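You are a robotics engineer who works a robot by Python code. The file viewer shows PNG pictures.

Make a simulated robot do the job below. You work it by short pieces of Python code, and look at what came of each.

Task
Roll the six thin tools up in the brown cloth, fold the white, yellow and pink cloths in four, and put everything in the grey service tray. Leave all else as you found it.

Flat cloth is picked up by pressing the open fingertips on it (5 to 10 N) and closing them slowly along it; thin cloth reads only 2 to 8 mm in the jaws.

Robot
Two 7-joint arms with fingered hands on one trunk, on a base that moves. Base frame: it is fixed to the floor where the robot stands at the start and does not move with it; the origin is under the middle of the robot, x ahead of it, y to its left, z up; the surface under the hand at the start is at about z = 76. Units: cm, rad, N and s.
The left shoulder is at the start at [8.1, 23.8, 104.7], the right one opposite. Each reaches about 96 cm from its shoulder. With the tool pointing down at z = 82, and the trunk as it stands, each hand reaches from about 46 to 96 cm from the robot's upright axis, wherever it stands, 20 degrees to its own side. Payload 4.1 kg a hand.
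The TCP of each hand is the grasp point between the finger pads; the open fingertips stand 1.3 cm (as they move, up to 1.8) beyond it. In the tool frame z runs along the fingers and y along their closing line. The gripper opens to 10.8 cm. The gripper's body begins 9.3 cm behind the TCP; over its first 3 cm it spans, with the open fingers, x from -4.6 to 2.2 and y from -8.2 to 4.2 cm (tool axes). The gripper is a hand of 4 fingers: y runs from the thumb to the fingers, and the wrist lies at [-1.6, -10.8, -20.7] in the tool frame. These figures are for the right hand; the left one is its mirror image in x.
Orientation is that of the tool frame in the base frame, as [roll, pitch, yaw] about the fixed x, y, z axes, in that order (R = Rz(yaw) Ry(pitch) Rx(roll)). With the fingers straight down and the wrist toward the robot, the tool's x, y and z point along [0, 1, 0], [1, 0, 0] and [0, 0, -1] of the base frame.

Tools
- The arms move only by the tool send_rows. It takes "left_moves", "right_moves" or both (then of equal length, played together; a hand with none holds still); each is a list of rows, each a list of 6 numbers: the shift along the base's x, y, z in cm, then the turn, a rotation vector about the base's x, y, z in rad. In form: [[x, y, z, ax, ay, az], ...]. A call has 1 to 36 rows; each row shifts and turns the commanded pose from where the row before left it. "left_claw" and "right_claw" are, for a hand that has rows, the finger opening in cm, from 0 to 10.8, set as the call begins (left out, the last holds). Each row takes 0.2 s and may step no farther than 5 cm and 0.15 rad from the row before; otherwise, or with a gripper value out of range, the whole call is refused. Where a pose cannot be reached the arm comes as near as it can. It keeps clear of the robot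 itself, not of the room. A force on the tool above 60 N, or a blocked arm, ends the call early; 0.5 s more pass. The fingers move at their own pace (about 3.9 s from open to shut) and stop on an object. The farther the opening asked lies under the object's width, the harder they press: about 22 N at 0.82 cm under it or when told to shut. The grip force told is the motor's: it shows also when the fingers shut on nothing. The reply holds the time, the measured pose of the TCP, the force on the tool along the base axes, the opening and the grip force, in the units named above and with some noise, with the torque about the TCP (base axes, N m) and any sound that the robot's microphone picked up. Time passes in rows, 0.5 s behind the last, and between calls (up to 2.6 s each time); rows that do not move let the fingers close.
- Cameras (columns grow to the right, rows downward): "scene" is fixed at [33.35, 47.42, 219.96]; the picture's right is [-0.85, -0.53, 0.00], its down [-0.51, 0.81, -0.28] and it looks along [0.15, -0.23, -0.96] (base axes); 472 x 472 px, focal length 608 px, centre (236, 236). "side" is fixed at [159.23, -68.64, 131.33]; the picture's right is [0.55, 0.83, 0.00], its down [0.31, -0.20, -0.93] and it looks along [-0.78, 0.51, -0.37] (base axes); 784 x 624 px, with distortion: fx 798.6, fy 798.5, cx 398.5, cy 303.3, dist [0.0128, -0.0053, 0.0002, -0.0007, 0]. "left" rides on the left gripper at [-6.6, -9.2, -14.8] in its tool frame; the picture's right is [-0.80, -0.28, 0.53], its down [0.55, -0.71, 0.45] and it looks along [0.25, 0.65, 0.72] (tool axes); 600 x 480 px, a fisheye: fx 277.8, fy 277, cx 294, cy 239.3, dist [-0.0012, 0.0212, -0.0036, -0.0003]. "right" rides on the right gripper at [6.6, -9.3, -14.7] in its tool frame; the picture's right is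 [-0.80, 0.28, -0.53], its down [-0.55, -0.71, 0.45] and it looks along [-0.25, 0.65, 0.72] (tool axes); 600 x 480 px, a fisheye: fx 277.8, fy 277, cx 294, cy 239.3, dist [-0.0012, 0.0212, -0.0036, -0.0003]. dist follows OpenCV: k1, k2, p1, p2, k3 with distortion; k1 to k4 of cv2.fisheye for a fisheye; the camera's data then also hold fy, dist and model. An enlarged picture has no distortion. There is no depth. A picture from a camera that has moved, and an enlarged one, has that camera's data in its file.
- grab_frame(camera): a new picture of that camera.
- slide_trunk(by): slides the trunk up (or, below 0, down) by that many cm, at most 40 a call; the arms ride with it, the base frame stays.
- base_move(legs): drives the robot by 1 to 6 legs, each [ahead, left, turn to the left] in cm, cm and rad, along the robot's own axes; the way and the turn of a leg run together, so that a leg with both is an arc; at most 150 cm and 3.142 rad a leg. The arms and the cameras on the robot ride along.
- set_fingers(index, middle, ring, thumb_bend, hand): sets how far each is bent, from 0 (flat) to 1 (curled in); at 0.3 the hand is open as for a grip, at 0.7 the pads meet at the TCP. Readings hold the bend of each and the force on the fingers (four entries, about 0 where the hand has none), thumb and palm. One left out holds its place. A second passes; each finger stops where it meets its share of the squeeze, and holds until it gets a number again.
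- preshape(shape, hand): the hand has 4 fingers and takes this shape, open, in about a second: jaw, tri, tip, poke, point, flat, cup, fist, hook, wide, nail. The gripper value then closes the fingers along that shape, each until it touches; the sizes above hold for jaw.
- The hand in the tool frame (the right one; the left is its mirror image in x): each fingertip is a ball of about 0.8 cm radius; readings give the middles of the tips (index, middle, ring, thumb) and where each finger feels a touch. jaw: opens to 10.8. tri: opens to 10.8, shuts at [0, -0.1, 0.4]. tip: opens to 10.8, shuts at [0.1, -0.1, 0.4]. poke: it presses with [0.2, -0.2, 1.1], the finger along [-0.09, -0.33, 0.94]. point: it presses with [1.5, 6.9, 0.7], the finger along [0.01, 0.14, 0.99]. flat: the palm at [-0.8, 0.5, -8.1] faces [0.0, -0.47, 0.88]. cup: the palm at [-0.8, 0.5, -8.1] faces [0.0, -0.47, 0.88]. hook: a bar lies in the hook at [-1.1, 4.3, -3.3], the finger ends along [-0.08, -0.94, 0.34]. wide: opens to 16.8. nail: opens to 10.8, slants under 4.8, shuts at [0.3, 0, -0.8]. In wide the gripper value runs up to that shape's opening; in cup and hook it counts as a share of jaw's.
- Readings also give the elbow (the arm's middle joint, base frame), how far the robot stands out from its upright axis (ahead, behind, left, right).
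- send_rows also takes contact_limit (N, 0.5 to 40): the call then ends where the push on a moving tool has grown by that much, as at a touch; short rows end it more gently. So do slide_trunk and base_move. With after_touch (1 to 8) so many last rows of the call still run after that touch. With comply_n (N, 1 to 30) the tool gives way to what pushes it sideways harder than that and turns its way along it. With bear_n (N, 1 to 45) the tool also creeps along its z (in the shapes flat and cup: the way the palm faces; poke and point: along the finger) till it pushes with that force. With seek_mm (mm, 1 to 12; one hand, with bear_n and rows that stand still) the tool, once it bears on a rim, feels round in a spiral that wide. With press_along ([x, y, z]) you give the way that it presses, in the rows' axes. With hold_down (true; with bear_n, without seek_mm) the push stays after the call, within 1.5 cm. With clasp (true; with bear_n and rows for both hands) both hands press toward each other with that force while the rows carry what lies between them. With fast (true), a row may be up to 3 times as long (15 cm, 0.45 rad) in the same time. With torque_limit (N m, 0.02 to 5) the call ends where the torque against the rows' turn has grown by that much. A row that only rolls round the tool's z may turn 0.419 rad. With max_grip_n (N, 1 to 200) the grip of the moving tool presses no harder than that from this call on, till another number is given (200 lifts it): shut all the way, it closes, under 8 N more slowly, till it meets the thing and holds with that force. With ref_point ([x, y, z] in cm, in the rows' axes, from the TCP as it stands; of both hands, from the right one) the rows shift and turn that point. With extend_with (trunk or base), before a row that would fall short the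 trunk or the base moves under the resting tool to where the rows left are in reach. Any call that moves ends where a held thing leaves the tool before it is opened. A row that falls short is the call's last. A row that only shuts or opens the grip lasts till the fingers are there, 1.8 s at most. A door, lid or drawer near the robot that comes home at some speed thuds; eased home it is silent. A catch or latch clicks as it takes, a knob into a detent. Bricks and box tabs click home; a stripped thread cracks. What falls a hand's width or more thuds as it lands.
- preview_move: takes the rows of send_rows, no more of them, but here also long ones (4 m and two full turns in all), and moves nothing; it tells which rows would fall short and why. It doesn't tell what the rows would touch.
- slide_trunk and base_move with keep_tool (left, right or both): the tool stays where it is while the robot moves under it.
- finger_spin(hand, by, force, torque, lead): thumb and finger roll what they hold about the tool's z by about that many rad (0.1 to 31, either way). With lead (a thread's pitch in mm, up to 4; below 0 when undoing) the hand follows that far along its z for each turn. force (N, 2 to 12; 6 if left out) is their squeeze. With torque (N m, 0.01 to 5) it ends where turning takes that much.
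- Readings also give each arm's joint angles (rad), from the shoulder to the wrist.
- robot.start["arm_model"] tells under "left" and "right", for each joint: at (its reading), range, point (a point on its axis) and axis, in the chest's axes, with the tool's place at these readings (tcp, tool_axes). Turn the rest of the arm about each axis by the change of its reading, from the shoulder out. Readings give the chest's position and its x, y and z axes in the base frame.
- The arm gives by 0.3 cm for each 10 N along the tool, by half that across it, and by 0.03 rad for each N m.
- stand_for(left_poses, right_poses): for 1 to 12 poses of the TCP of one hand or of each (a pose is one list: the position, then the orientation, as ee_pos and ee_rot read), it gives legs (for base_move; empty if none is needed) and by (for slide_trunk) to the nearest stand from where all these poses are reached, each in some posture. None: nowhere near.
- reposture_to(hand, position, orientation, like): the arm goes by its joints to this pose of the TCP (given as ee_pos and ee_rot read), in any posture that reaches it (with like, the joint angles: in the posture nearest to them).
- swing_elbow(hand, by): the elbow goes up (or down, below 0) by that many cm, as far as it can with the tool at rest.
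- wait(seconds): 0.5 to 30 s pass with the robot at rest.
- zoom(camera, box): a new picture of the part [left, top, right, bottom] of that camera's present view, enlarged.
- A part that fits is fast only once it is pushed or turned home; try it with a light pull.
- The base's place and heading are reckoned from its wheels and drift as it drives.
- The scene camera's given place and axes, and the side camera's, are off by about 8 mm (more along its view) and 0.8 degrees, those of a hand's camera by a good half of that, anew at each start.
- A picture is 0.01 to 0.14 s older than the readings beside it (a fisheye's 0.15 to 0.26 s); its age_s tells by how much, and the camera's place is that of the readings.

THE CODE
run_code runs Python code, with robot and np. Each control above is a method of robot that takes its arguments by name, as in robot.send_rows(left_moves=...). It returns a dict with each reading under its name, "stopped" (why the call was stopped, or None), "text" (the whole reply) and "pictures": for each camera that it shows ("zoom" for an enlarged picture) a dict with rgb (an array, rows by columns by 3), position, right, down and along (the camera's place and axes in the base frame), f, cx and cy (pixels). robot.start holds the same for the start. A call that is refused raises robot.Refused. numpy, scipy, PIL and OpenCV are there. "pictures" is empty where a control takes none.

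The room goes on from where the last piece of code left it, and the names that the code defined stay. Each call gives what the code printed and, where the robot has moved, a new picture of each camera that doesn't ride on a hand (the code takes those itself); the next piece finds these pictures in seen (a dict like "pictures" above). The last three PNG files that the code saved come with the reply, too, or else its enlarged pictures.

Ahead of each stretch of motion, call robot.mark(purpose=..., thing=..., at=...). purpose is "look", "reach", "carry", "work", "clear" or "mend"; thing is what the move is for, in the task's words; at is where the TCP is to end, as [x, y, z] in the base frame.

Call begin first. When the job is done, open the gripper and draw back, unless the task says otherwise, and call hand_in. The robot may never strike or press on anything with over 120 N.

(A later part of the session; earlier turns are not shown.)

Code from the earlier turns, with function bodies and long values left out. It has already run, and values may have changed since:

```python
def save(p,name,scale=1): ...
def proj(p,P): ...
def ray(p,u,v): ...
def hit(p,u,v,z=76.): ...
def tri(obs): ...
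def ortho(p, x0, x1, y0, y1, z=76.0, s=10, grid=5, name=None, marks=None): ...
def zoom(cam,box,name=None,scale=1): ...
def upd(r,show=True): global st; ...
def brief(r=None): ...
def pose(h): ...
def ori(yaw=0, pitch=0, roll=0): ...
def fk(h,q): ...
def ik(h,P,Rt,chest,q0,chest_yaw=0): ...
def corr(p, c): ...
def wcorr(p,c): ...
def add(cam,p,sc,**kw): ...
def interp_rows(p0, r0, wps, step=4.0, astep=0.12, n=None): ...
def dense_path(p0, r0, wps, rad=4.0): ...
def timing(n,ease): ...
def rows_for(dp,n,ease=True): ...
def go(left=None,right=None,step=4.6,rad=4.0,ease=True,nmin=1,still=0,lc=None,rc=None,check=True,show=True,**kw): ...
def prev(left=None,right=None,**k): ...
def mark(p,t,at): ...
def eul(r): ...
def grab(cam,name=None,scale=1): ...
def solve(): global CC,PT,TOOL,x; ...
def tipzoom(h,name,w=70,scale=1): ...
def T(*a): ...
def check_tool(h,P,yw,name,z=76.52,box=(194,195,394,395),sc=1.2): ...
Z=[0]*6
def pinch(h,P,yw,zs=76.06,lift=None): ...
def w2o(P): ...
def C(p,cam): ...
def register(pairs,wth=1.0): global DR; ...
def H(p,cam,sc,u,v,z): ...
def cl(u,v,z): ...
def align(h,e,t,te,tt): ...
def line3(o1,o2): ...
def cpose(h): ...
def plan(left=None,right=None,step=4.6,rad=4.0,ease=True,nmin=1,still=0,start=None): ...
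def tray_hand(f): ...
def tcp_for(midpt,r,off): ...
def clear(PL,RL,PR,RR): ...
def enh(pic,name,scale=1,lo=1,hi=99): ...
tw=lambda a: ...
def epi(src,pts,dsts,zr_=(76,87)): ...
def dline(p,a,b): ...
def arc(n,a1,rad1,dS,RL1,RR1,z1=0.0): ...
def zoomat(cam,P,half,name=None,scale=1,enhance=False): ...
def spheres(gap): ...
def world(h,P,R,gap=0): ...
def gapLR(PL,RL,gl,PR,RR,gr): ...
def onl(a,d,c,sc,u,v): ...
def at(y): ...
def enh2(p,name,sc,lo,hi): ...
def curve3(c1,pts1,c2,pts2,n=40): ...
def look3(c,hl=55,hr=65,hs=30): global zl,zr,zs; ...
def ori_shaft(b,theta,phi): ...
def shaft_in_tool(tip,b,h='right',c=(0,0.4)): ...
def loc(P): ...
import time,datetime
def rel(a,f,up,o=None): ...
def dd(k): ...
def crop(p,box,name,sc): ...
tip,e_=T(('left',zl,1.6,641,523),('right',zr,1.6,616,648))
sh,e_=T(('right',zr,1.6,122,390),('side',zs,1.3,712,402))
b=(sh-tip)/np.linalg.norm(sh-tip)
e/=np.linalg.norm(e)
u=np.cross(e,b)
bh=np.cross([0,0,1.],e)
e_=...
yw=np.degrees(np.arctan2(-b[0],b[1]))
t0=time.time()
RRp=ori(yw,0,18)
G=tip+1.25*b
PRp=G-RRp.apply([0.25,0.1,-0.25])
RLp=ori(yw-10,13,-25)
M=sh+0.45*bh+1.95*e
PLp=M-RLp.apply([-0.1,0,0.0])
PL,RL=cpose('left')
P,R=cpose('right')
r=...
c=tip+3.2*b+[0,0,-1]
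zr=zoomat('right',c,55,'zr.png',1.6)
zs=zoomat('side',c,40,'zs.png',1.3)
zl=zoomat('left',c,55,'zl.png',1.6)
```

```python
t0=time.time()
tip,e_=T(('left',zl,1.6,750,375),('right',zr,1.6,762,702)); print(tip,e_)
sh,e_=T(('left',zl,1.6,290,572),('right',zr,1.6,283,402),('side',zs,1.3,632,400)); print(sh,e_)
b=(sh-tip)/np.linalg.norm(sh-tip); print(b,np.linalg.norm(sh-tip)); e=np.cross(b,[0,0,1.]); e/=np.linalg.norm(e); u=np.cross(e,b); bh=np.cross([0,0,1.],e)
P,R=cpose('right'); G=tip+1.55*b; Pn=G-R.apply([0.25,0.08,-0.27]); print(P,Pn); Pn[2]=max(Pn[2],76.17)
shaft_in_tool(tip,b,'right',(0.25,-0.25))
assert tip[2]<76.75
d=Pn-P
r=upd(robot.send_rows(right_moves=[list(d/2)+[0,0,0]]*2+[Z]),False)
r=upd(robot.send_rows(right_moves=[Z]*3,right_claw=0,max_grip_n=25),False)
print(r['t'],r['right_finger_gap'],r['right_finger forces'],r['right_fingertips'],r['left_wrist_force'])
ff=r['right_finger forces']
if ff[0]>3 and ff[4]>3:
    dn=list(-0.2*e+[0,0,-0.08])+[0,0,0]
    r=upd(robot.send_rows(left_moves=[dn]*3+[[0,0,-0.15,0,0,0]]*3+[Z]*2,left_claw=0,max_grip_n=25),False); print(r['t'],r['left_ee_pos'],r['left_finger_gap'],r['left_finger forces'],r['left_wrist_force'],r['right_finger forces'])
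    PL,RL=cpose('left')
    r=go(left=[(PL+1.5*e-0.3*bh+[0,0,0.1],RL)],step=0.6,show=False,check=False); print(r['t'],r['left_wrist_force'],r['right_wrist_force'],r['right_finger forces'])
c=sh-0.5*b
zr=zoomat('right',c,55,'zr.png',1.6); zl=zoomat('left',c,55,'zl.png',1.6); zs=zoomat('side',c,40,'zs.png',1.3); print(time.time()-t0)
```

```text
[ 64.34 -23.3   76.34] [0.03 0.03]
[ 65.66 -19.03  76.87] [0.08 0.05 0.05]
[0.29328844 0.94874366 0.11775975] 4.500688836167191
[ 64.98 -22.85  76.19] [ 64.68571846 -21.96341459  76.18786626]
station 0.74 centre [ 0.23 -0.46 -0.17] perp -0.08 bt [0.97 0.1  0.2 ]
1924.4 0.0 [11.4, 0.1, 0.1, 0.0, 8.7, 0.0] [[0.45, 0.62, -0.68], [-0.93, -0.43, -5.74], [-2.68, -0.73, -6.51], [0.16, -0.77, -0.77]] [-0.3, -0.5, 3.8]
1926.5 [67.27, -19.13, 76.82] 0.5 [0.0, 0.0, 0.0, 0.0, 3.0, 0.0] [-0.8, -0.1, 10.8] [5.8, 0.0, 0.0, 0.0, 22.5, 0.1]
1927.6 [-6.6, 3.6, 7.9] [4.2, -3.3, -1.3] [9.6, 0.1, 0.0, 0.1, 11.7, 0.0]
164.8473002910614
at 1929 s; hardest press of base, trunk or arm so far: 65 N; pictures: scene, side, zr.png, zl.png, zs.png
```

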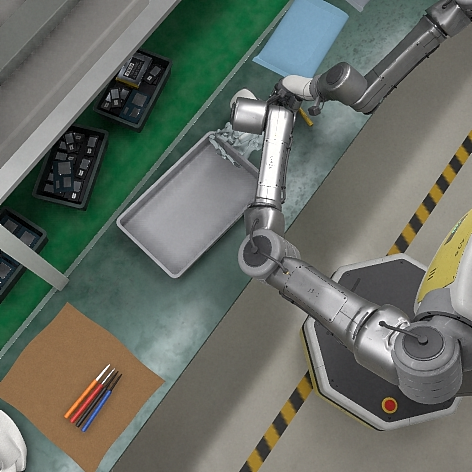

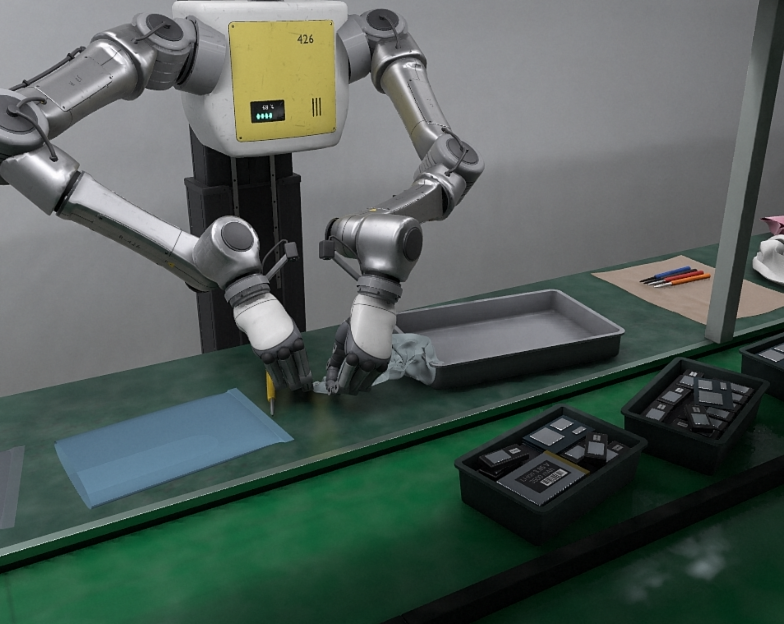

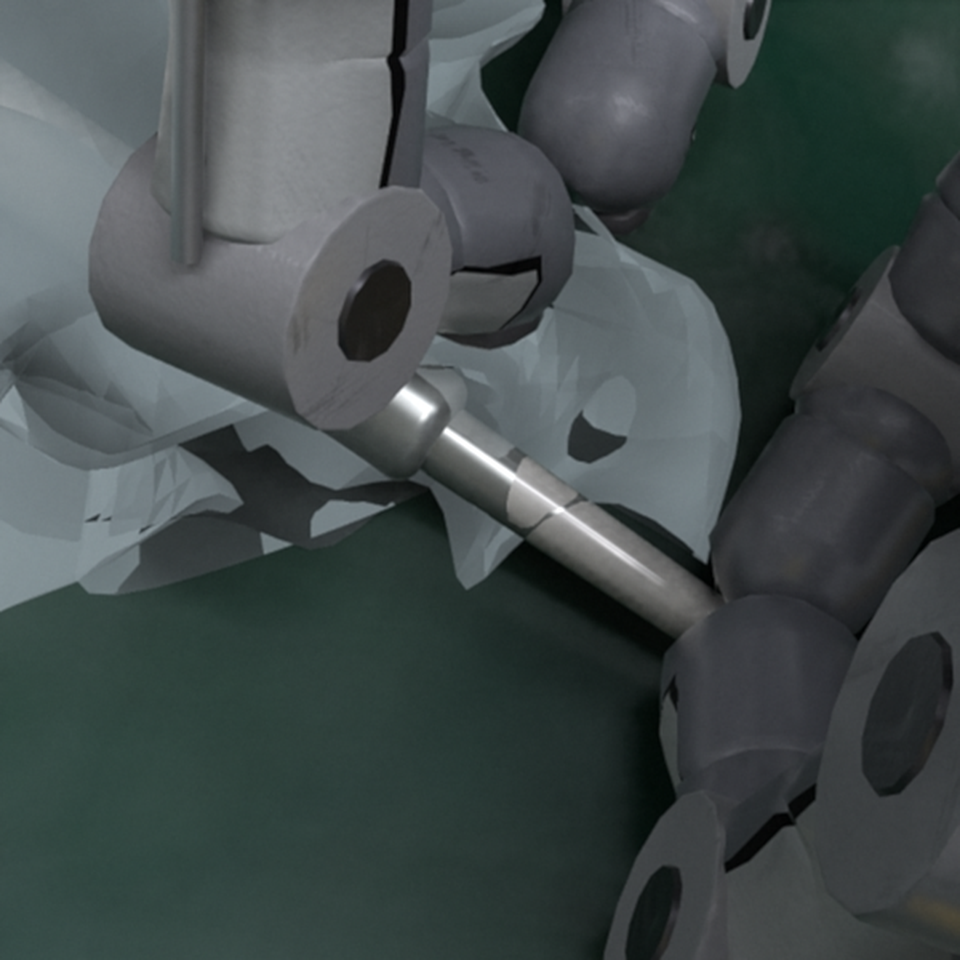

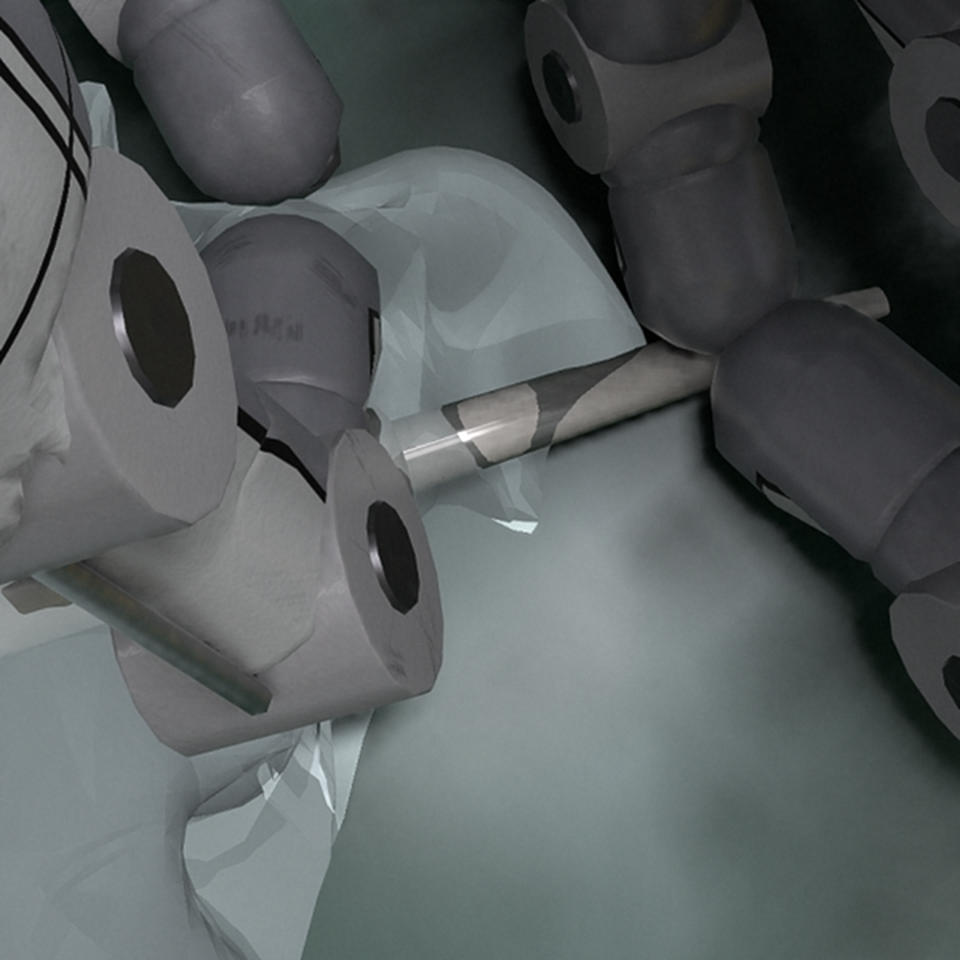

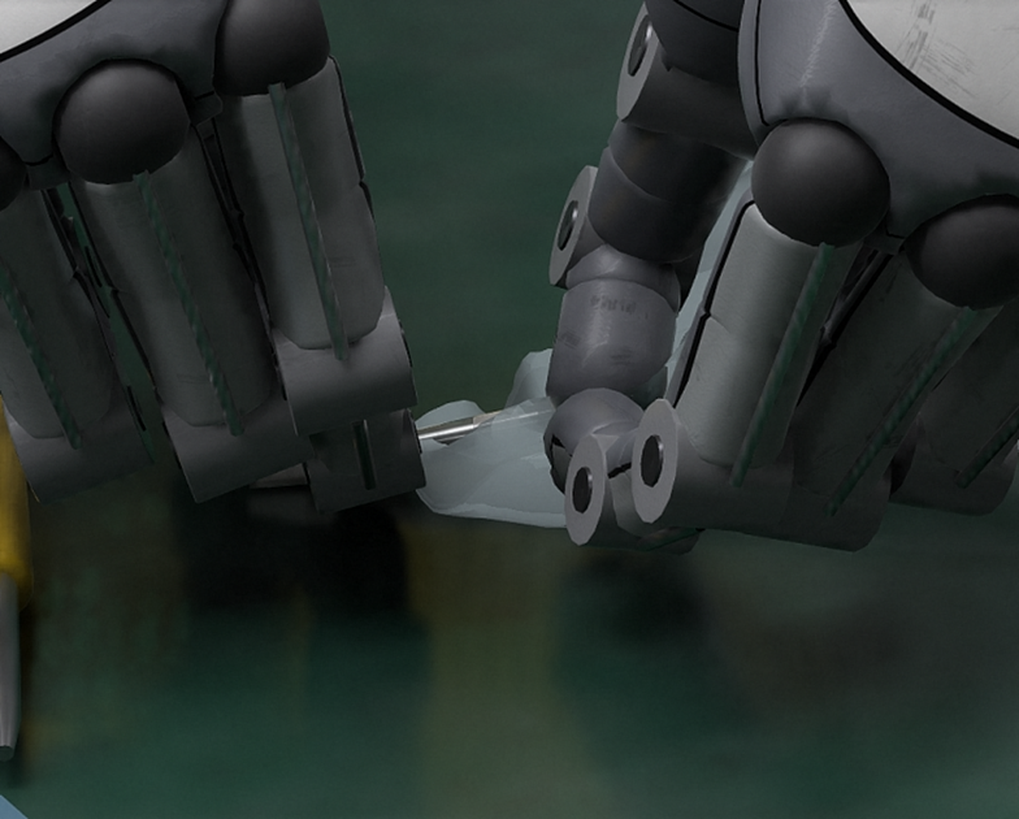

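```python
t0=time.time()
PL,RL=cpose('left'); P,R=cpose('right')
r=go(left=[(PL+[0,0,0.9],RL),(PL+1.5*e-0.2*bh+[0,0,0.9],RL)],right=[(P+[0,0,0.5]+0.2*bh,R)],step=0.6,rad=0.3,show=False,check=False,rc=0,lc=0); print(r['t'],r['left_ee_pos'],r['left_finger_gap'],r['left_wrist_force'],r['right_wrist_force'],r['right_finger forces'],r['left_finger forces'],r['right_fingertips'])
c=sh-0.5*b+0.7*e+[0,0,0.5]
zr=zoomat('right',c,55,'zr.png',1.6); zl=zoomat('left',c,55,'zl.png',1.6); print(time.time()-t0)
```

```text
1933.1 [69.85, -20.45, 77.38] 0.18 [-7.3, 1.8, 2.7] [7.2, -3.8, -3.9] [27.8, 0.0, 0.0, 0.0, 18.5, 0.0] [0.0, 0.1, 0.0, 0.1, 0.0, 0.1] [[0.58, 0.82, -0.42], [-0.94, -0.42, -5.79], [-2.7, -0.62, -6.55], [0.33, -0.59, -0.82]]
88.57124733924866
at 1934 s; hardest press of base, trunk or arm so far: 65 N; pictures: scene, side, zr.png, zl.png
```

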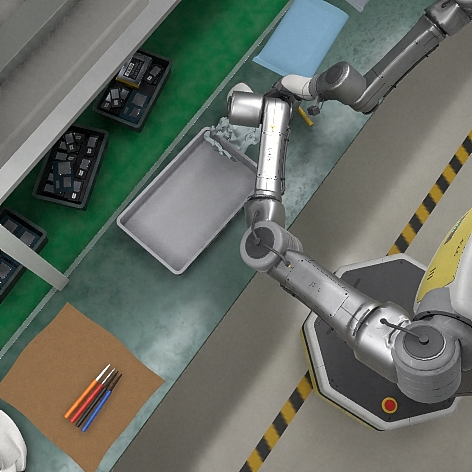

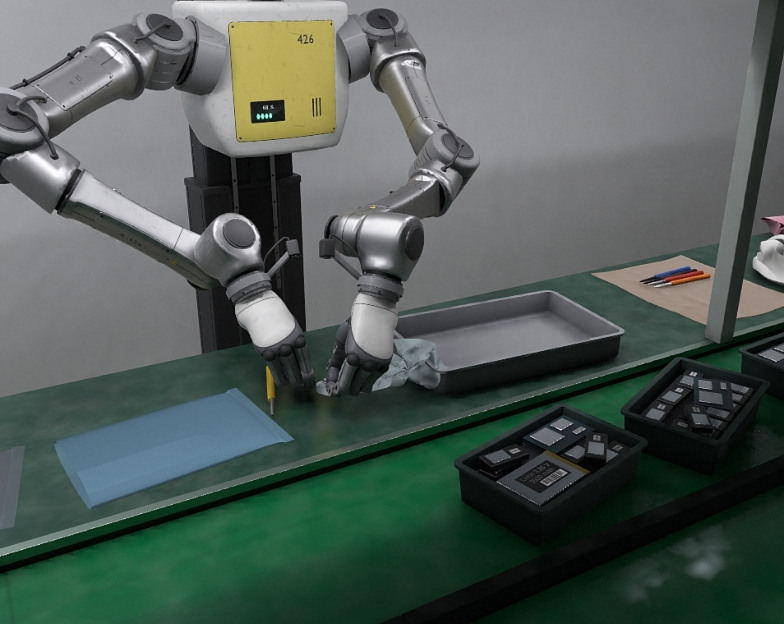

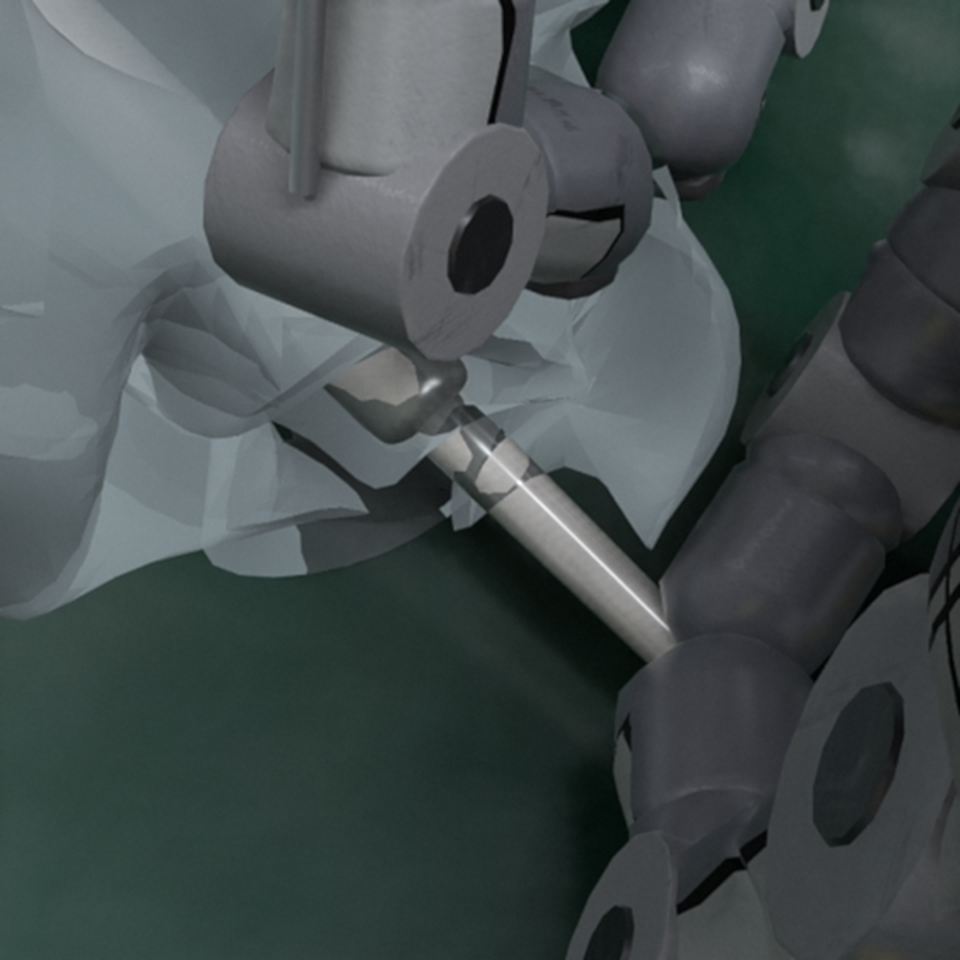

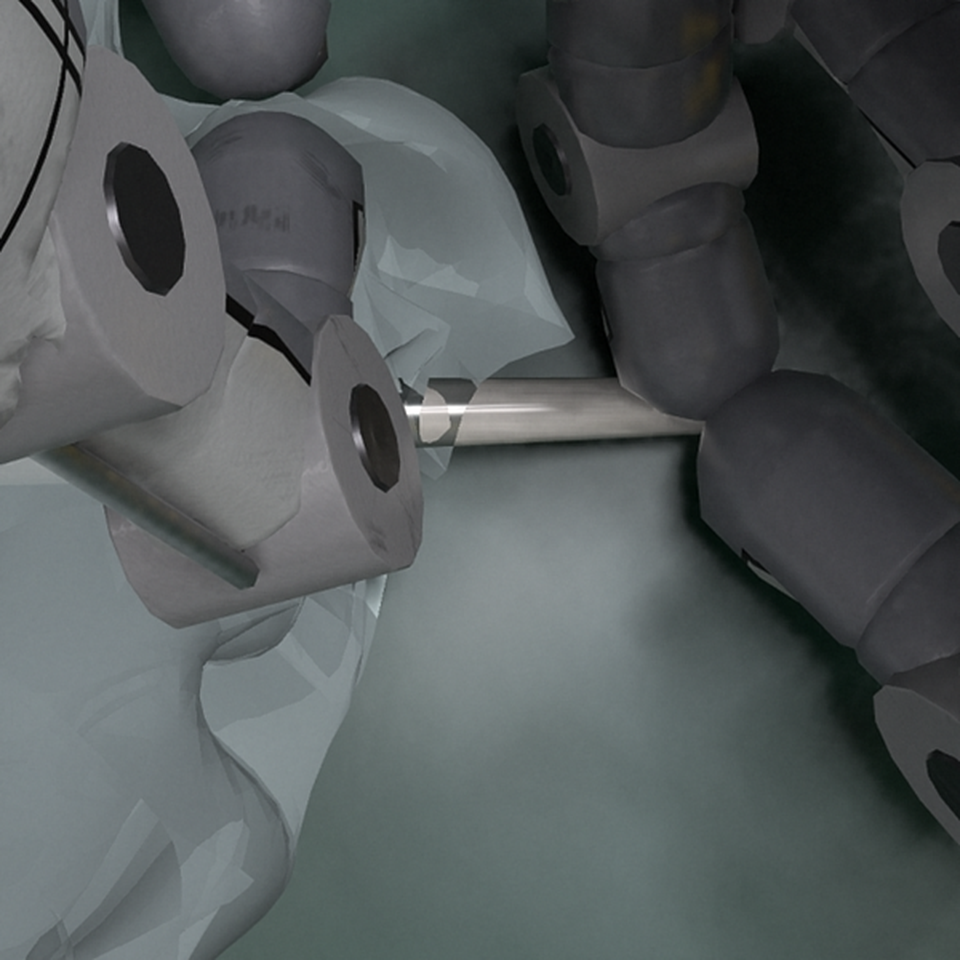

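```python
t0=time.time()
sh,e_=T(('left',zl,1.6,402,412),('right',zr,1.6,447,408)); P,R=pose('right'); G=P+R.apply([0.3,0.1,-0.05]); print(sh,e_,G)
b=(sh-G)/np.linalg.norm(sh-G); print(b,np.linalg.norm(sh-G)); e=np.cross(b,[0,0,1.]); e/=np.linalg.norm(e); u=np.cross(e,b); bh=np.cross([0,0,1.],e)
d=pose('left')[0]-sh; print('pinch',np.round([d@b,d@e,d@u],2))
PL,RL=cpose('left'); P,R=cpose('right')
r=go(left=[(PL-2.2*e+[0,0,1.0],RL)],right=[(P+[0,0,0.4],R)],step=0.7,show=False,check=False); print(r['t'],r['left_wrist_force'],r['right_wrist_force'],r['right_finger forces'],r['left_finger forces'])
b2=np.array([0.33,0.94,0.0])
for i in range(2):
    r=upd(robot.send_rows(right_moves=[list(0.4*b2)+[0,0,0]]*2),False); print(r['t'],r['stopped'],r['left_wrist_force'],r['right_wrist_force'],r['right_finger forces'])
    if r['right_finger forces'][0]<2: break
c=pose('right')[0]+2*b2+[0,0,0.3]
zr=zoomat('right',c,55,'zr.png',1.6); zl=zoomat('left',c,55,'zl.png',1.6); zs=zoomat('side',c+[1,5,0],70,'zs.png',1.3); print(time.time()-t0)
```

```text
[ 66.56 -19.32  77.47] [0.16 0.16] [ 64.98173018 -21.6760224   76.77125467]
[0.54038859 0.80668565 0.23924553] 2.920620174577166
pinch [ 0.84  3.36 -0.3 ]
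1937.9 [0.0, -1.6, 1.0] [0.5, -1.5, -2.2] [11.6, 0.0, 0.1, 0.0, 9.2, 0.1] [0.1, 0.0, 0.1, 0.0, 0.0, 0.1]
1938.8 None [-0.9, 0.5, 0.5] [0.5, -4.4, -1.6] [12.4, 0.0, 0.0, 0.0, 16.8, 0.0]
1939.8 None [-0.4, 1.2, 0.1] [-0.5, -6.0, -1.3] [13.2, 0.0, 0.0, 0.1, 17.5, 0.0]
125.45761704444885
at 1941 s; hardest press of base, trunk or arm so far: 65 N; pictures: scene, side, zr.png, zl.png, zs.png
```

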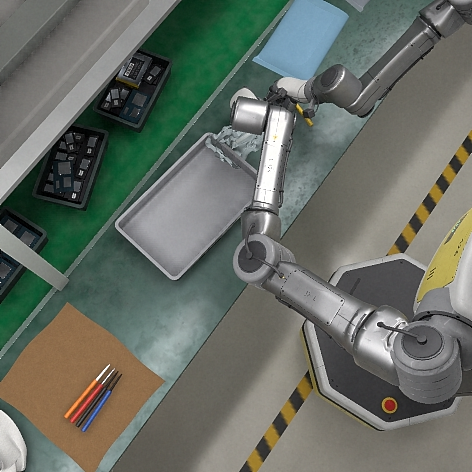

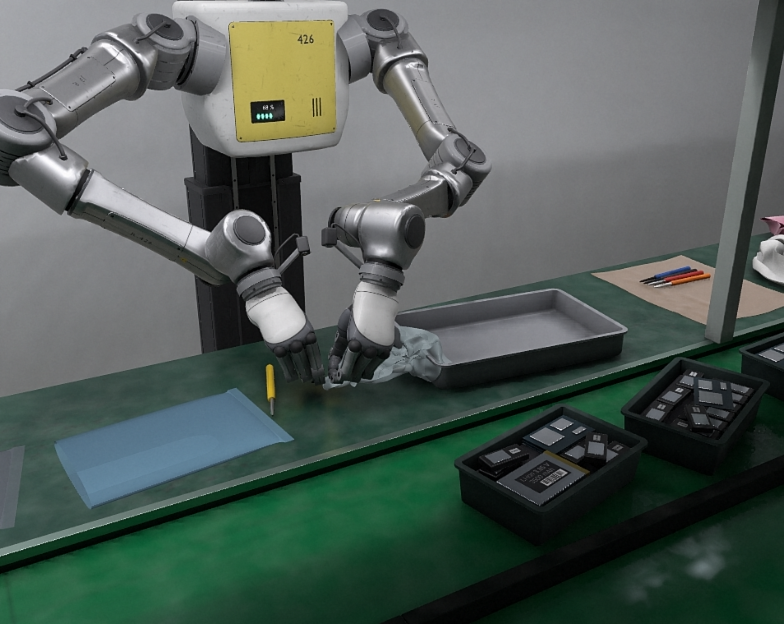

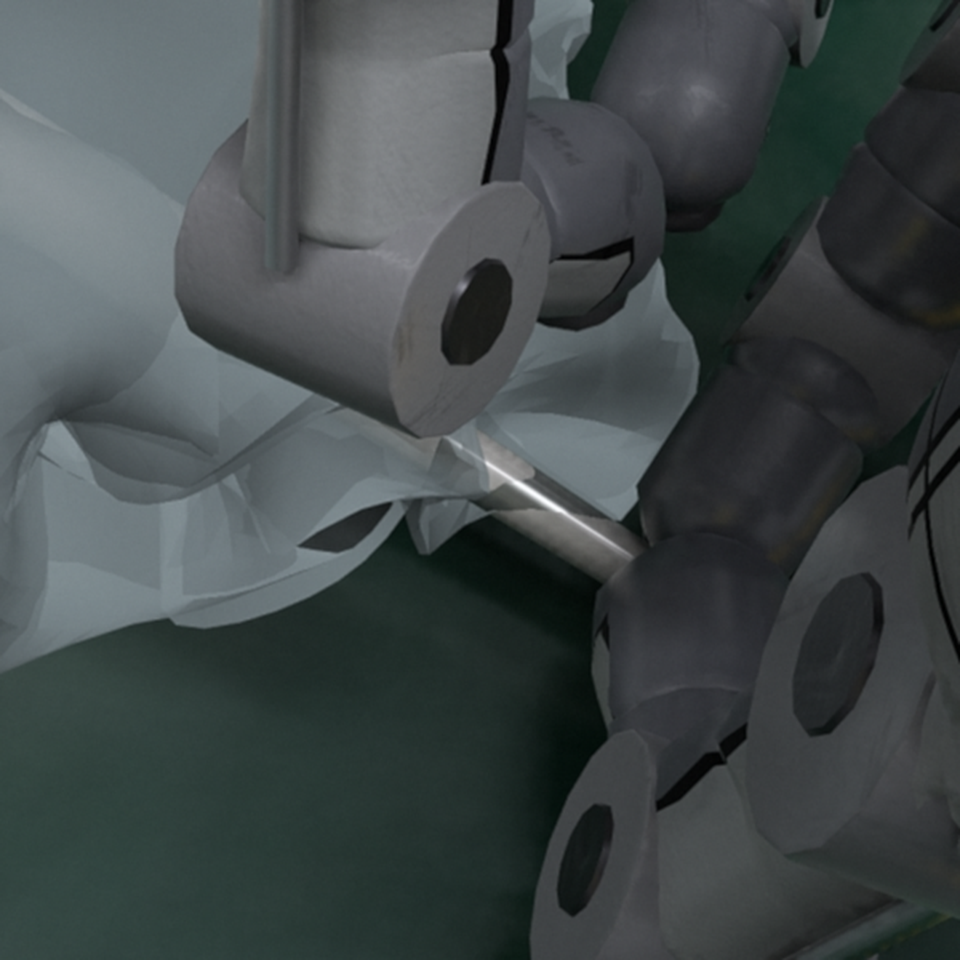

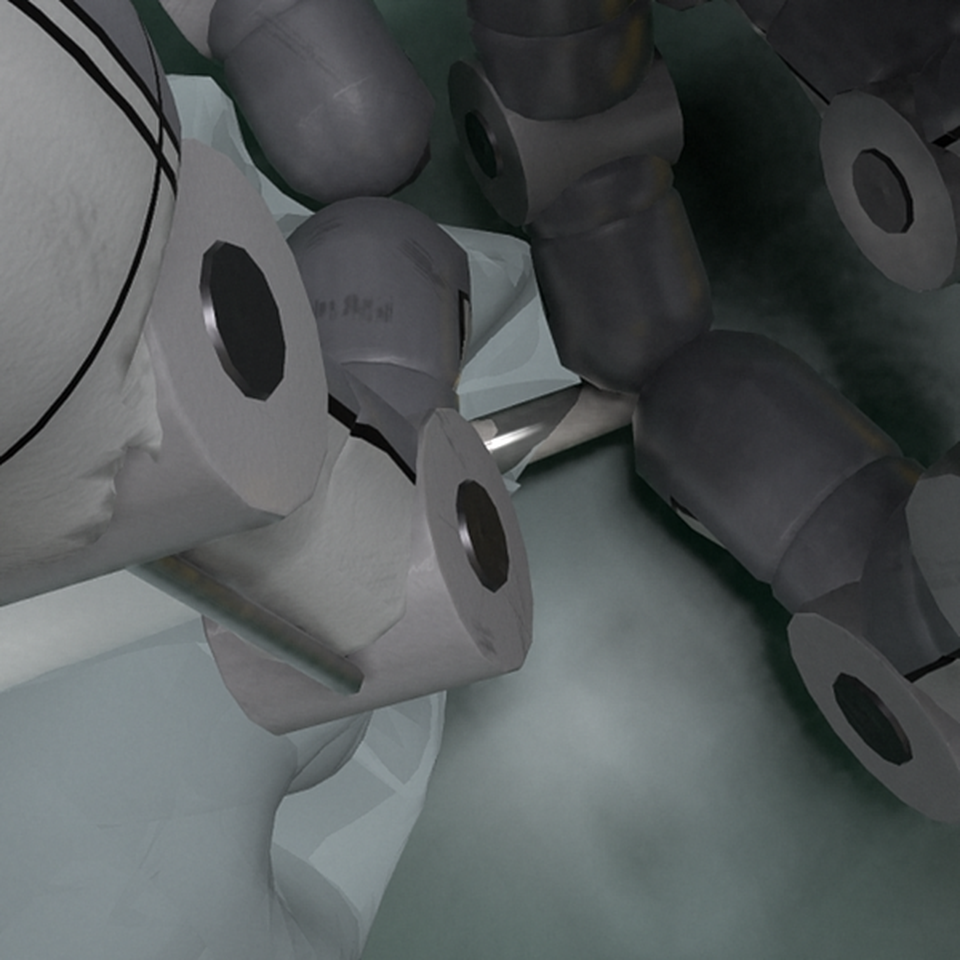

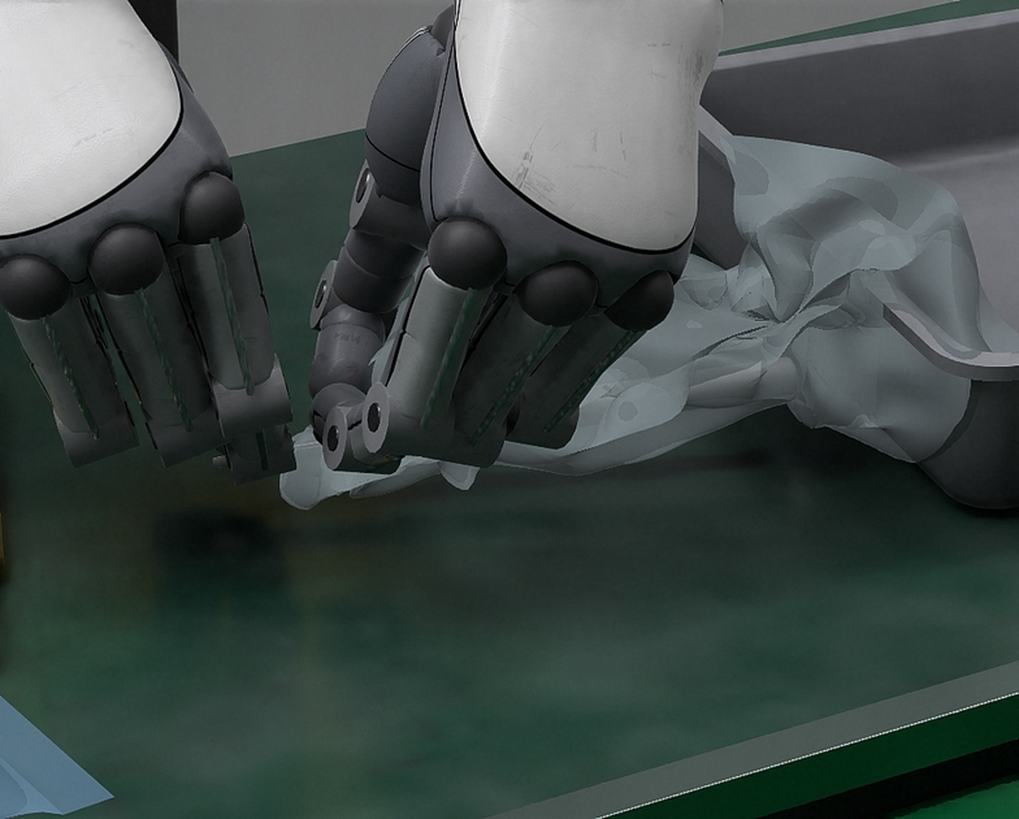

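```python
t0=time.time()
P,R=pose('right'); G=P+R.apply([0.3,0.1,-0.05])
X,e_=T(('left',zl,1.6,490,445),('right',zr,1.6,505,478)); b=(X-G)/np.linalg.norm(X-G); print(X,e_,b)
b=np.array([0.36,0.92,0.15]); b/=np.linalg.norm(b); e=np.cross(b,[0,0,1.]); e/=np.linalg.norm(e); u=np.cross(e,b); bh=np.cross([0,0,1.],e)
sh=G+2.9*b; d=pose('left')[0]-sh; print('pinch',np.round([d@b,d@e,d@u],2))
PL,RL=cpose('left'); P,R=cpose('right'); PR2=P-1.2*bh; sh2=sh-1.2*bh
W=[(sh2+0.3*b+0.8*e+1.0*u,RL),(sh2+0.2*b-0.5*e+1.1*u,RL),(sh2+0.2*b-1.7*e+0.8*u,RL)]; print([w[0].round(1) for w in W],PL,gapLR(W[-1][0],RL,0,PR2,R,0))
r=go(left=W,right=[(PR2,R)],step=0.6,rad=0.4,show=False,check=False); print(r['t'],r['left_wrist_force'],r['right_wrist_force'],r['right_finger forces'],r['left_finger forces'])
c=sh2-0.7*b
zr=zoomat('right',c,50,'zr.png',1.6); zl=zoomat('left',c,50,'zl.png',1.6); zs=zoomat('side',c,30,'zs.png',1.3); print(time.time()-t0)
```

```text
[ 65.72 -18.62  77.44] [0.03 0.03] [0.18499804 0.97150301 0.14818107]
pinch [-0.83  2.26  0.89]
[array([ 66.8, -18.8,  78.7]), array([ 65.6, -18.4,  78.8]), array([ 64.5, -17.9,  78.5])] [ 68.22 -19.23  78.39] (1.2, 15, 15)
1945.9 [6.1, -3.1, 0.9] [-3.2, 1.6, -2.5] [19.2, 0.0, 0.1, 0.0, 33.0, 0.0] [0.1, 0.0, 0.0, 0.0, 0.1, 0.1]
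109.77410793304443
at 1947 s; hardest press of base, trunk or arm so far: 65 N; pictures: scene, side, zr.png, zl.png, zs.png
```

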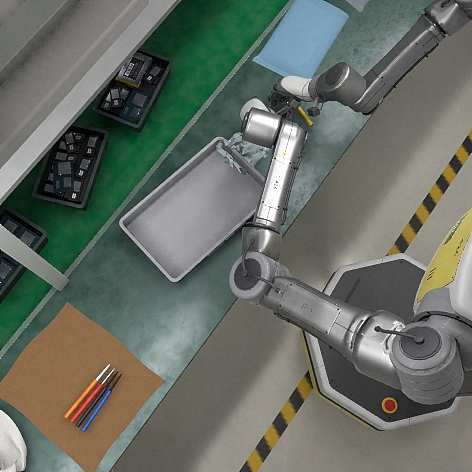

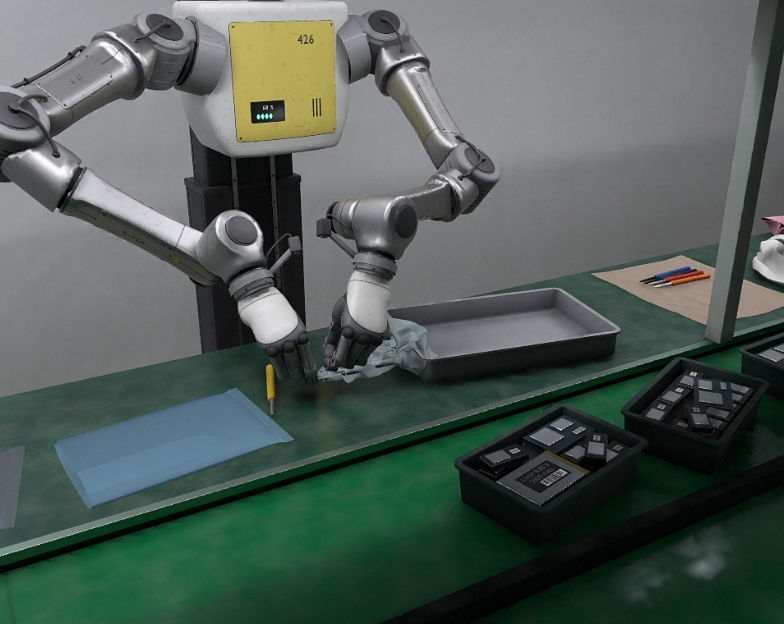

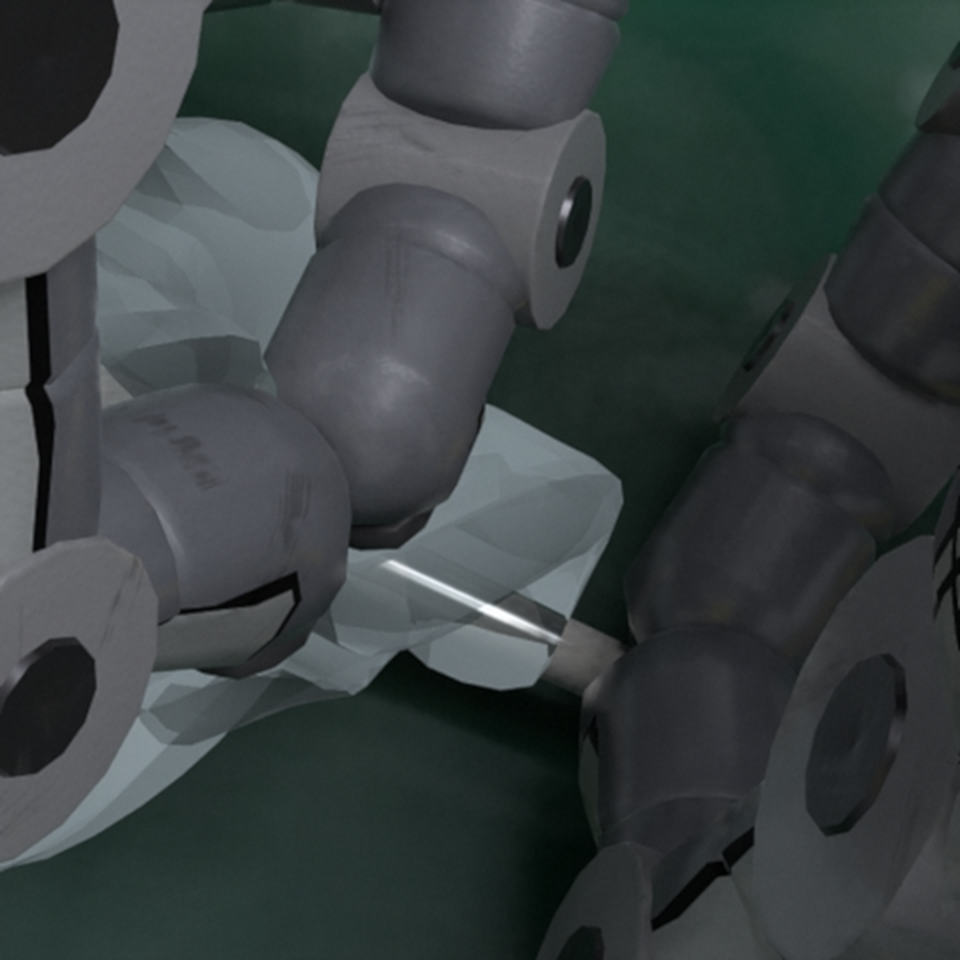

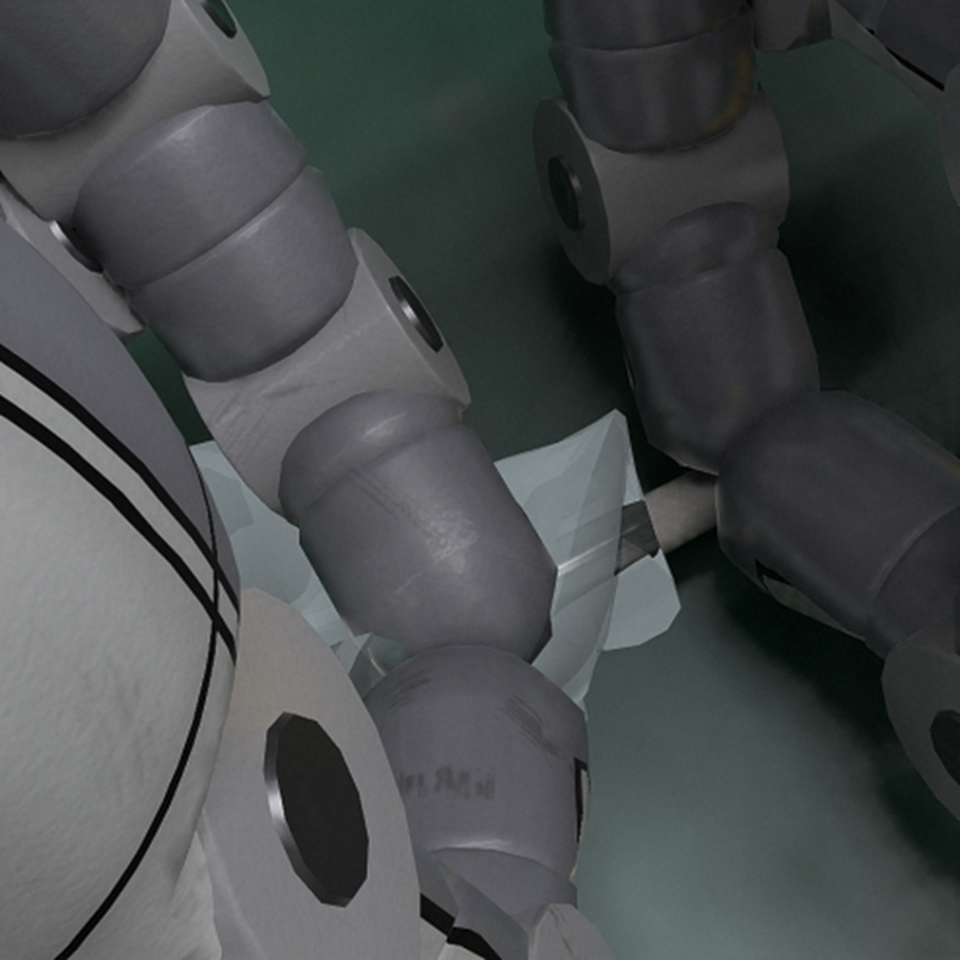

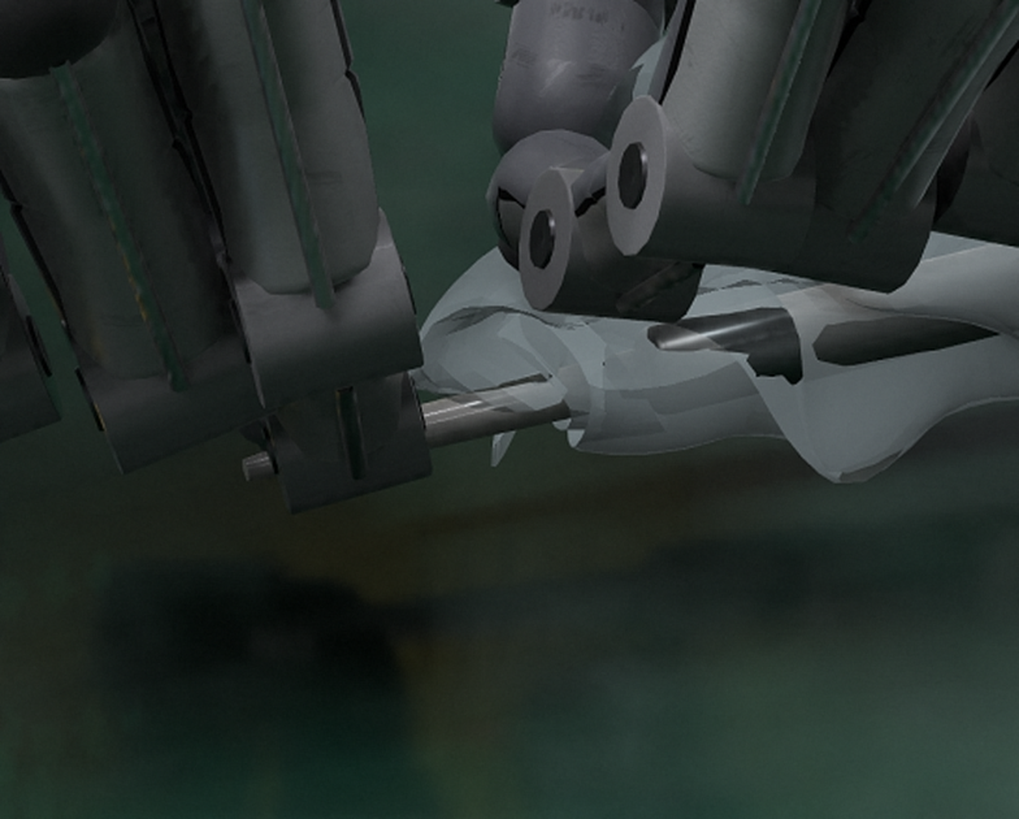

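```python
t0=time.time()
P,R=pose('right'); G=P+R.apply([0.3,0.1,-0.05])
a_,d_=line3(('right',zr,1.6,(390,555),(590,660)),('side',zs,1.3,(250,467),(560,400)))
if d_[1]<0: d_=-d_
b=d_; tip=onl(a_,d_,C(zs,'side'),1.3,246,468); sh=tip+4.55*b; print(tip,b,sh,'station',np.linalg.norm(G-tip))
b=np.array([0.17,0.975,0.15]); b/=np.linalg.norm(b); e=np.cross(b,[0,0,1.]); e/=np.linalg.norm(e); u=np.cross(e,b); bh=np.cross([0,0,1.],e); sh=tip+4.55*b
d=pose('left')[0]-sh; print('pinch',np.round([d@b,d@e,d@u],2))
PL,RL=cpose('left'); a0=(PL-sh)@b
def LP(a,f,up): return (sh+a*b+f*e+up*u,RL)
def rep(r): print(r['t'],r['stopped'],r['left_wrist_force'],r['right_wrist_force'],r['right_finger forces'][0],r['right_finger forces'][4])
a=a0+1.2; r=go(left=[LP(a0+0.3,0.3,1.2),LP(a,1.0,1.0)],step=0.8,rad=0.4,show=False,check=False); rep(r)
for i in range(4):
    f=-(np.array(r['left_wrist_force'])@b)
    if f>8.5 or r['right_finger forces'][0]<2: break
    a+=min(1.0,max(0.3,(9.5-f)/6)); r=go(left=[LP(a,1.0,1.0)],step=0.5,ease=False,show=False,check=False); rep(r)
if r['right_finger forces'][0]>2:
    r=go(left=[LP(a,-0.9,1.0),LP(a+0.1,0.7,1.2),LP(a+0.2,2.0,0.2)],step=0.9,rad=0.3,ease=False,show=False,check=False); rep(r)
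print(a)
c=sh+0.3*b
zr=zoomat('right',c,50,'zr.png',1.6); zl=zoomat('left',c,50,'zl.png',1.6); print(time.time()-t0)
```

```text
plane angle 88.0
[ 64.27775626 -21.75229221  76.95661515] [0.24507875 0.96626116 0.07921977] [ 65.39286458 -17.35580392  77.31706511] station 0.9673276958564497
pinch [-0.68 -0.35  1.14]
1950.8 None [-2.1, -5.2, 3.0] [2.2, 2.6, -2.9] 20.6 26.0
1952.0 None [-2.5, -6.2, 2.0] [2.8, 3.1, -1.9] 21.6 24.0
1952.9 None [-0.9, -9.2, 1.4] [2.7, 5.3, -1.0] 21.9 24.1
1954.7 None [-6.0, -7.0, 4.7] [4.6, 3.9, -2.2] 30.3 24.2
1.83101889908658
155.49957370758057
at 1955 s; hardest press of base, trunk or arm so far: 65 N; pictures: scene, side, zr.png, zl.png
```

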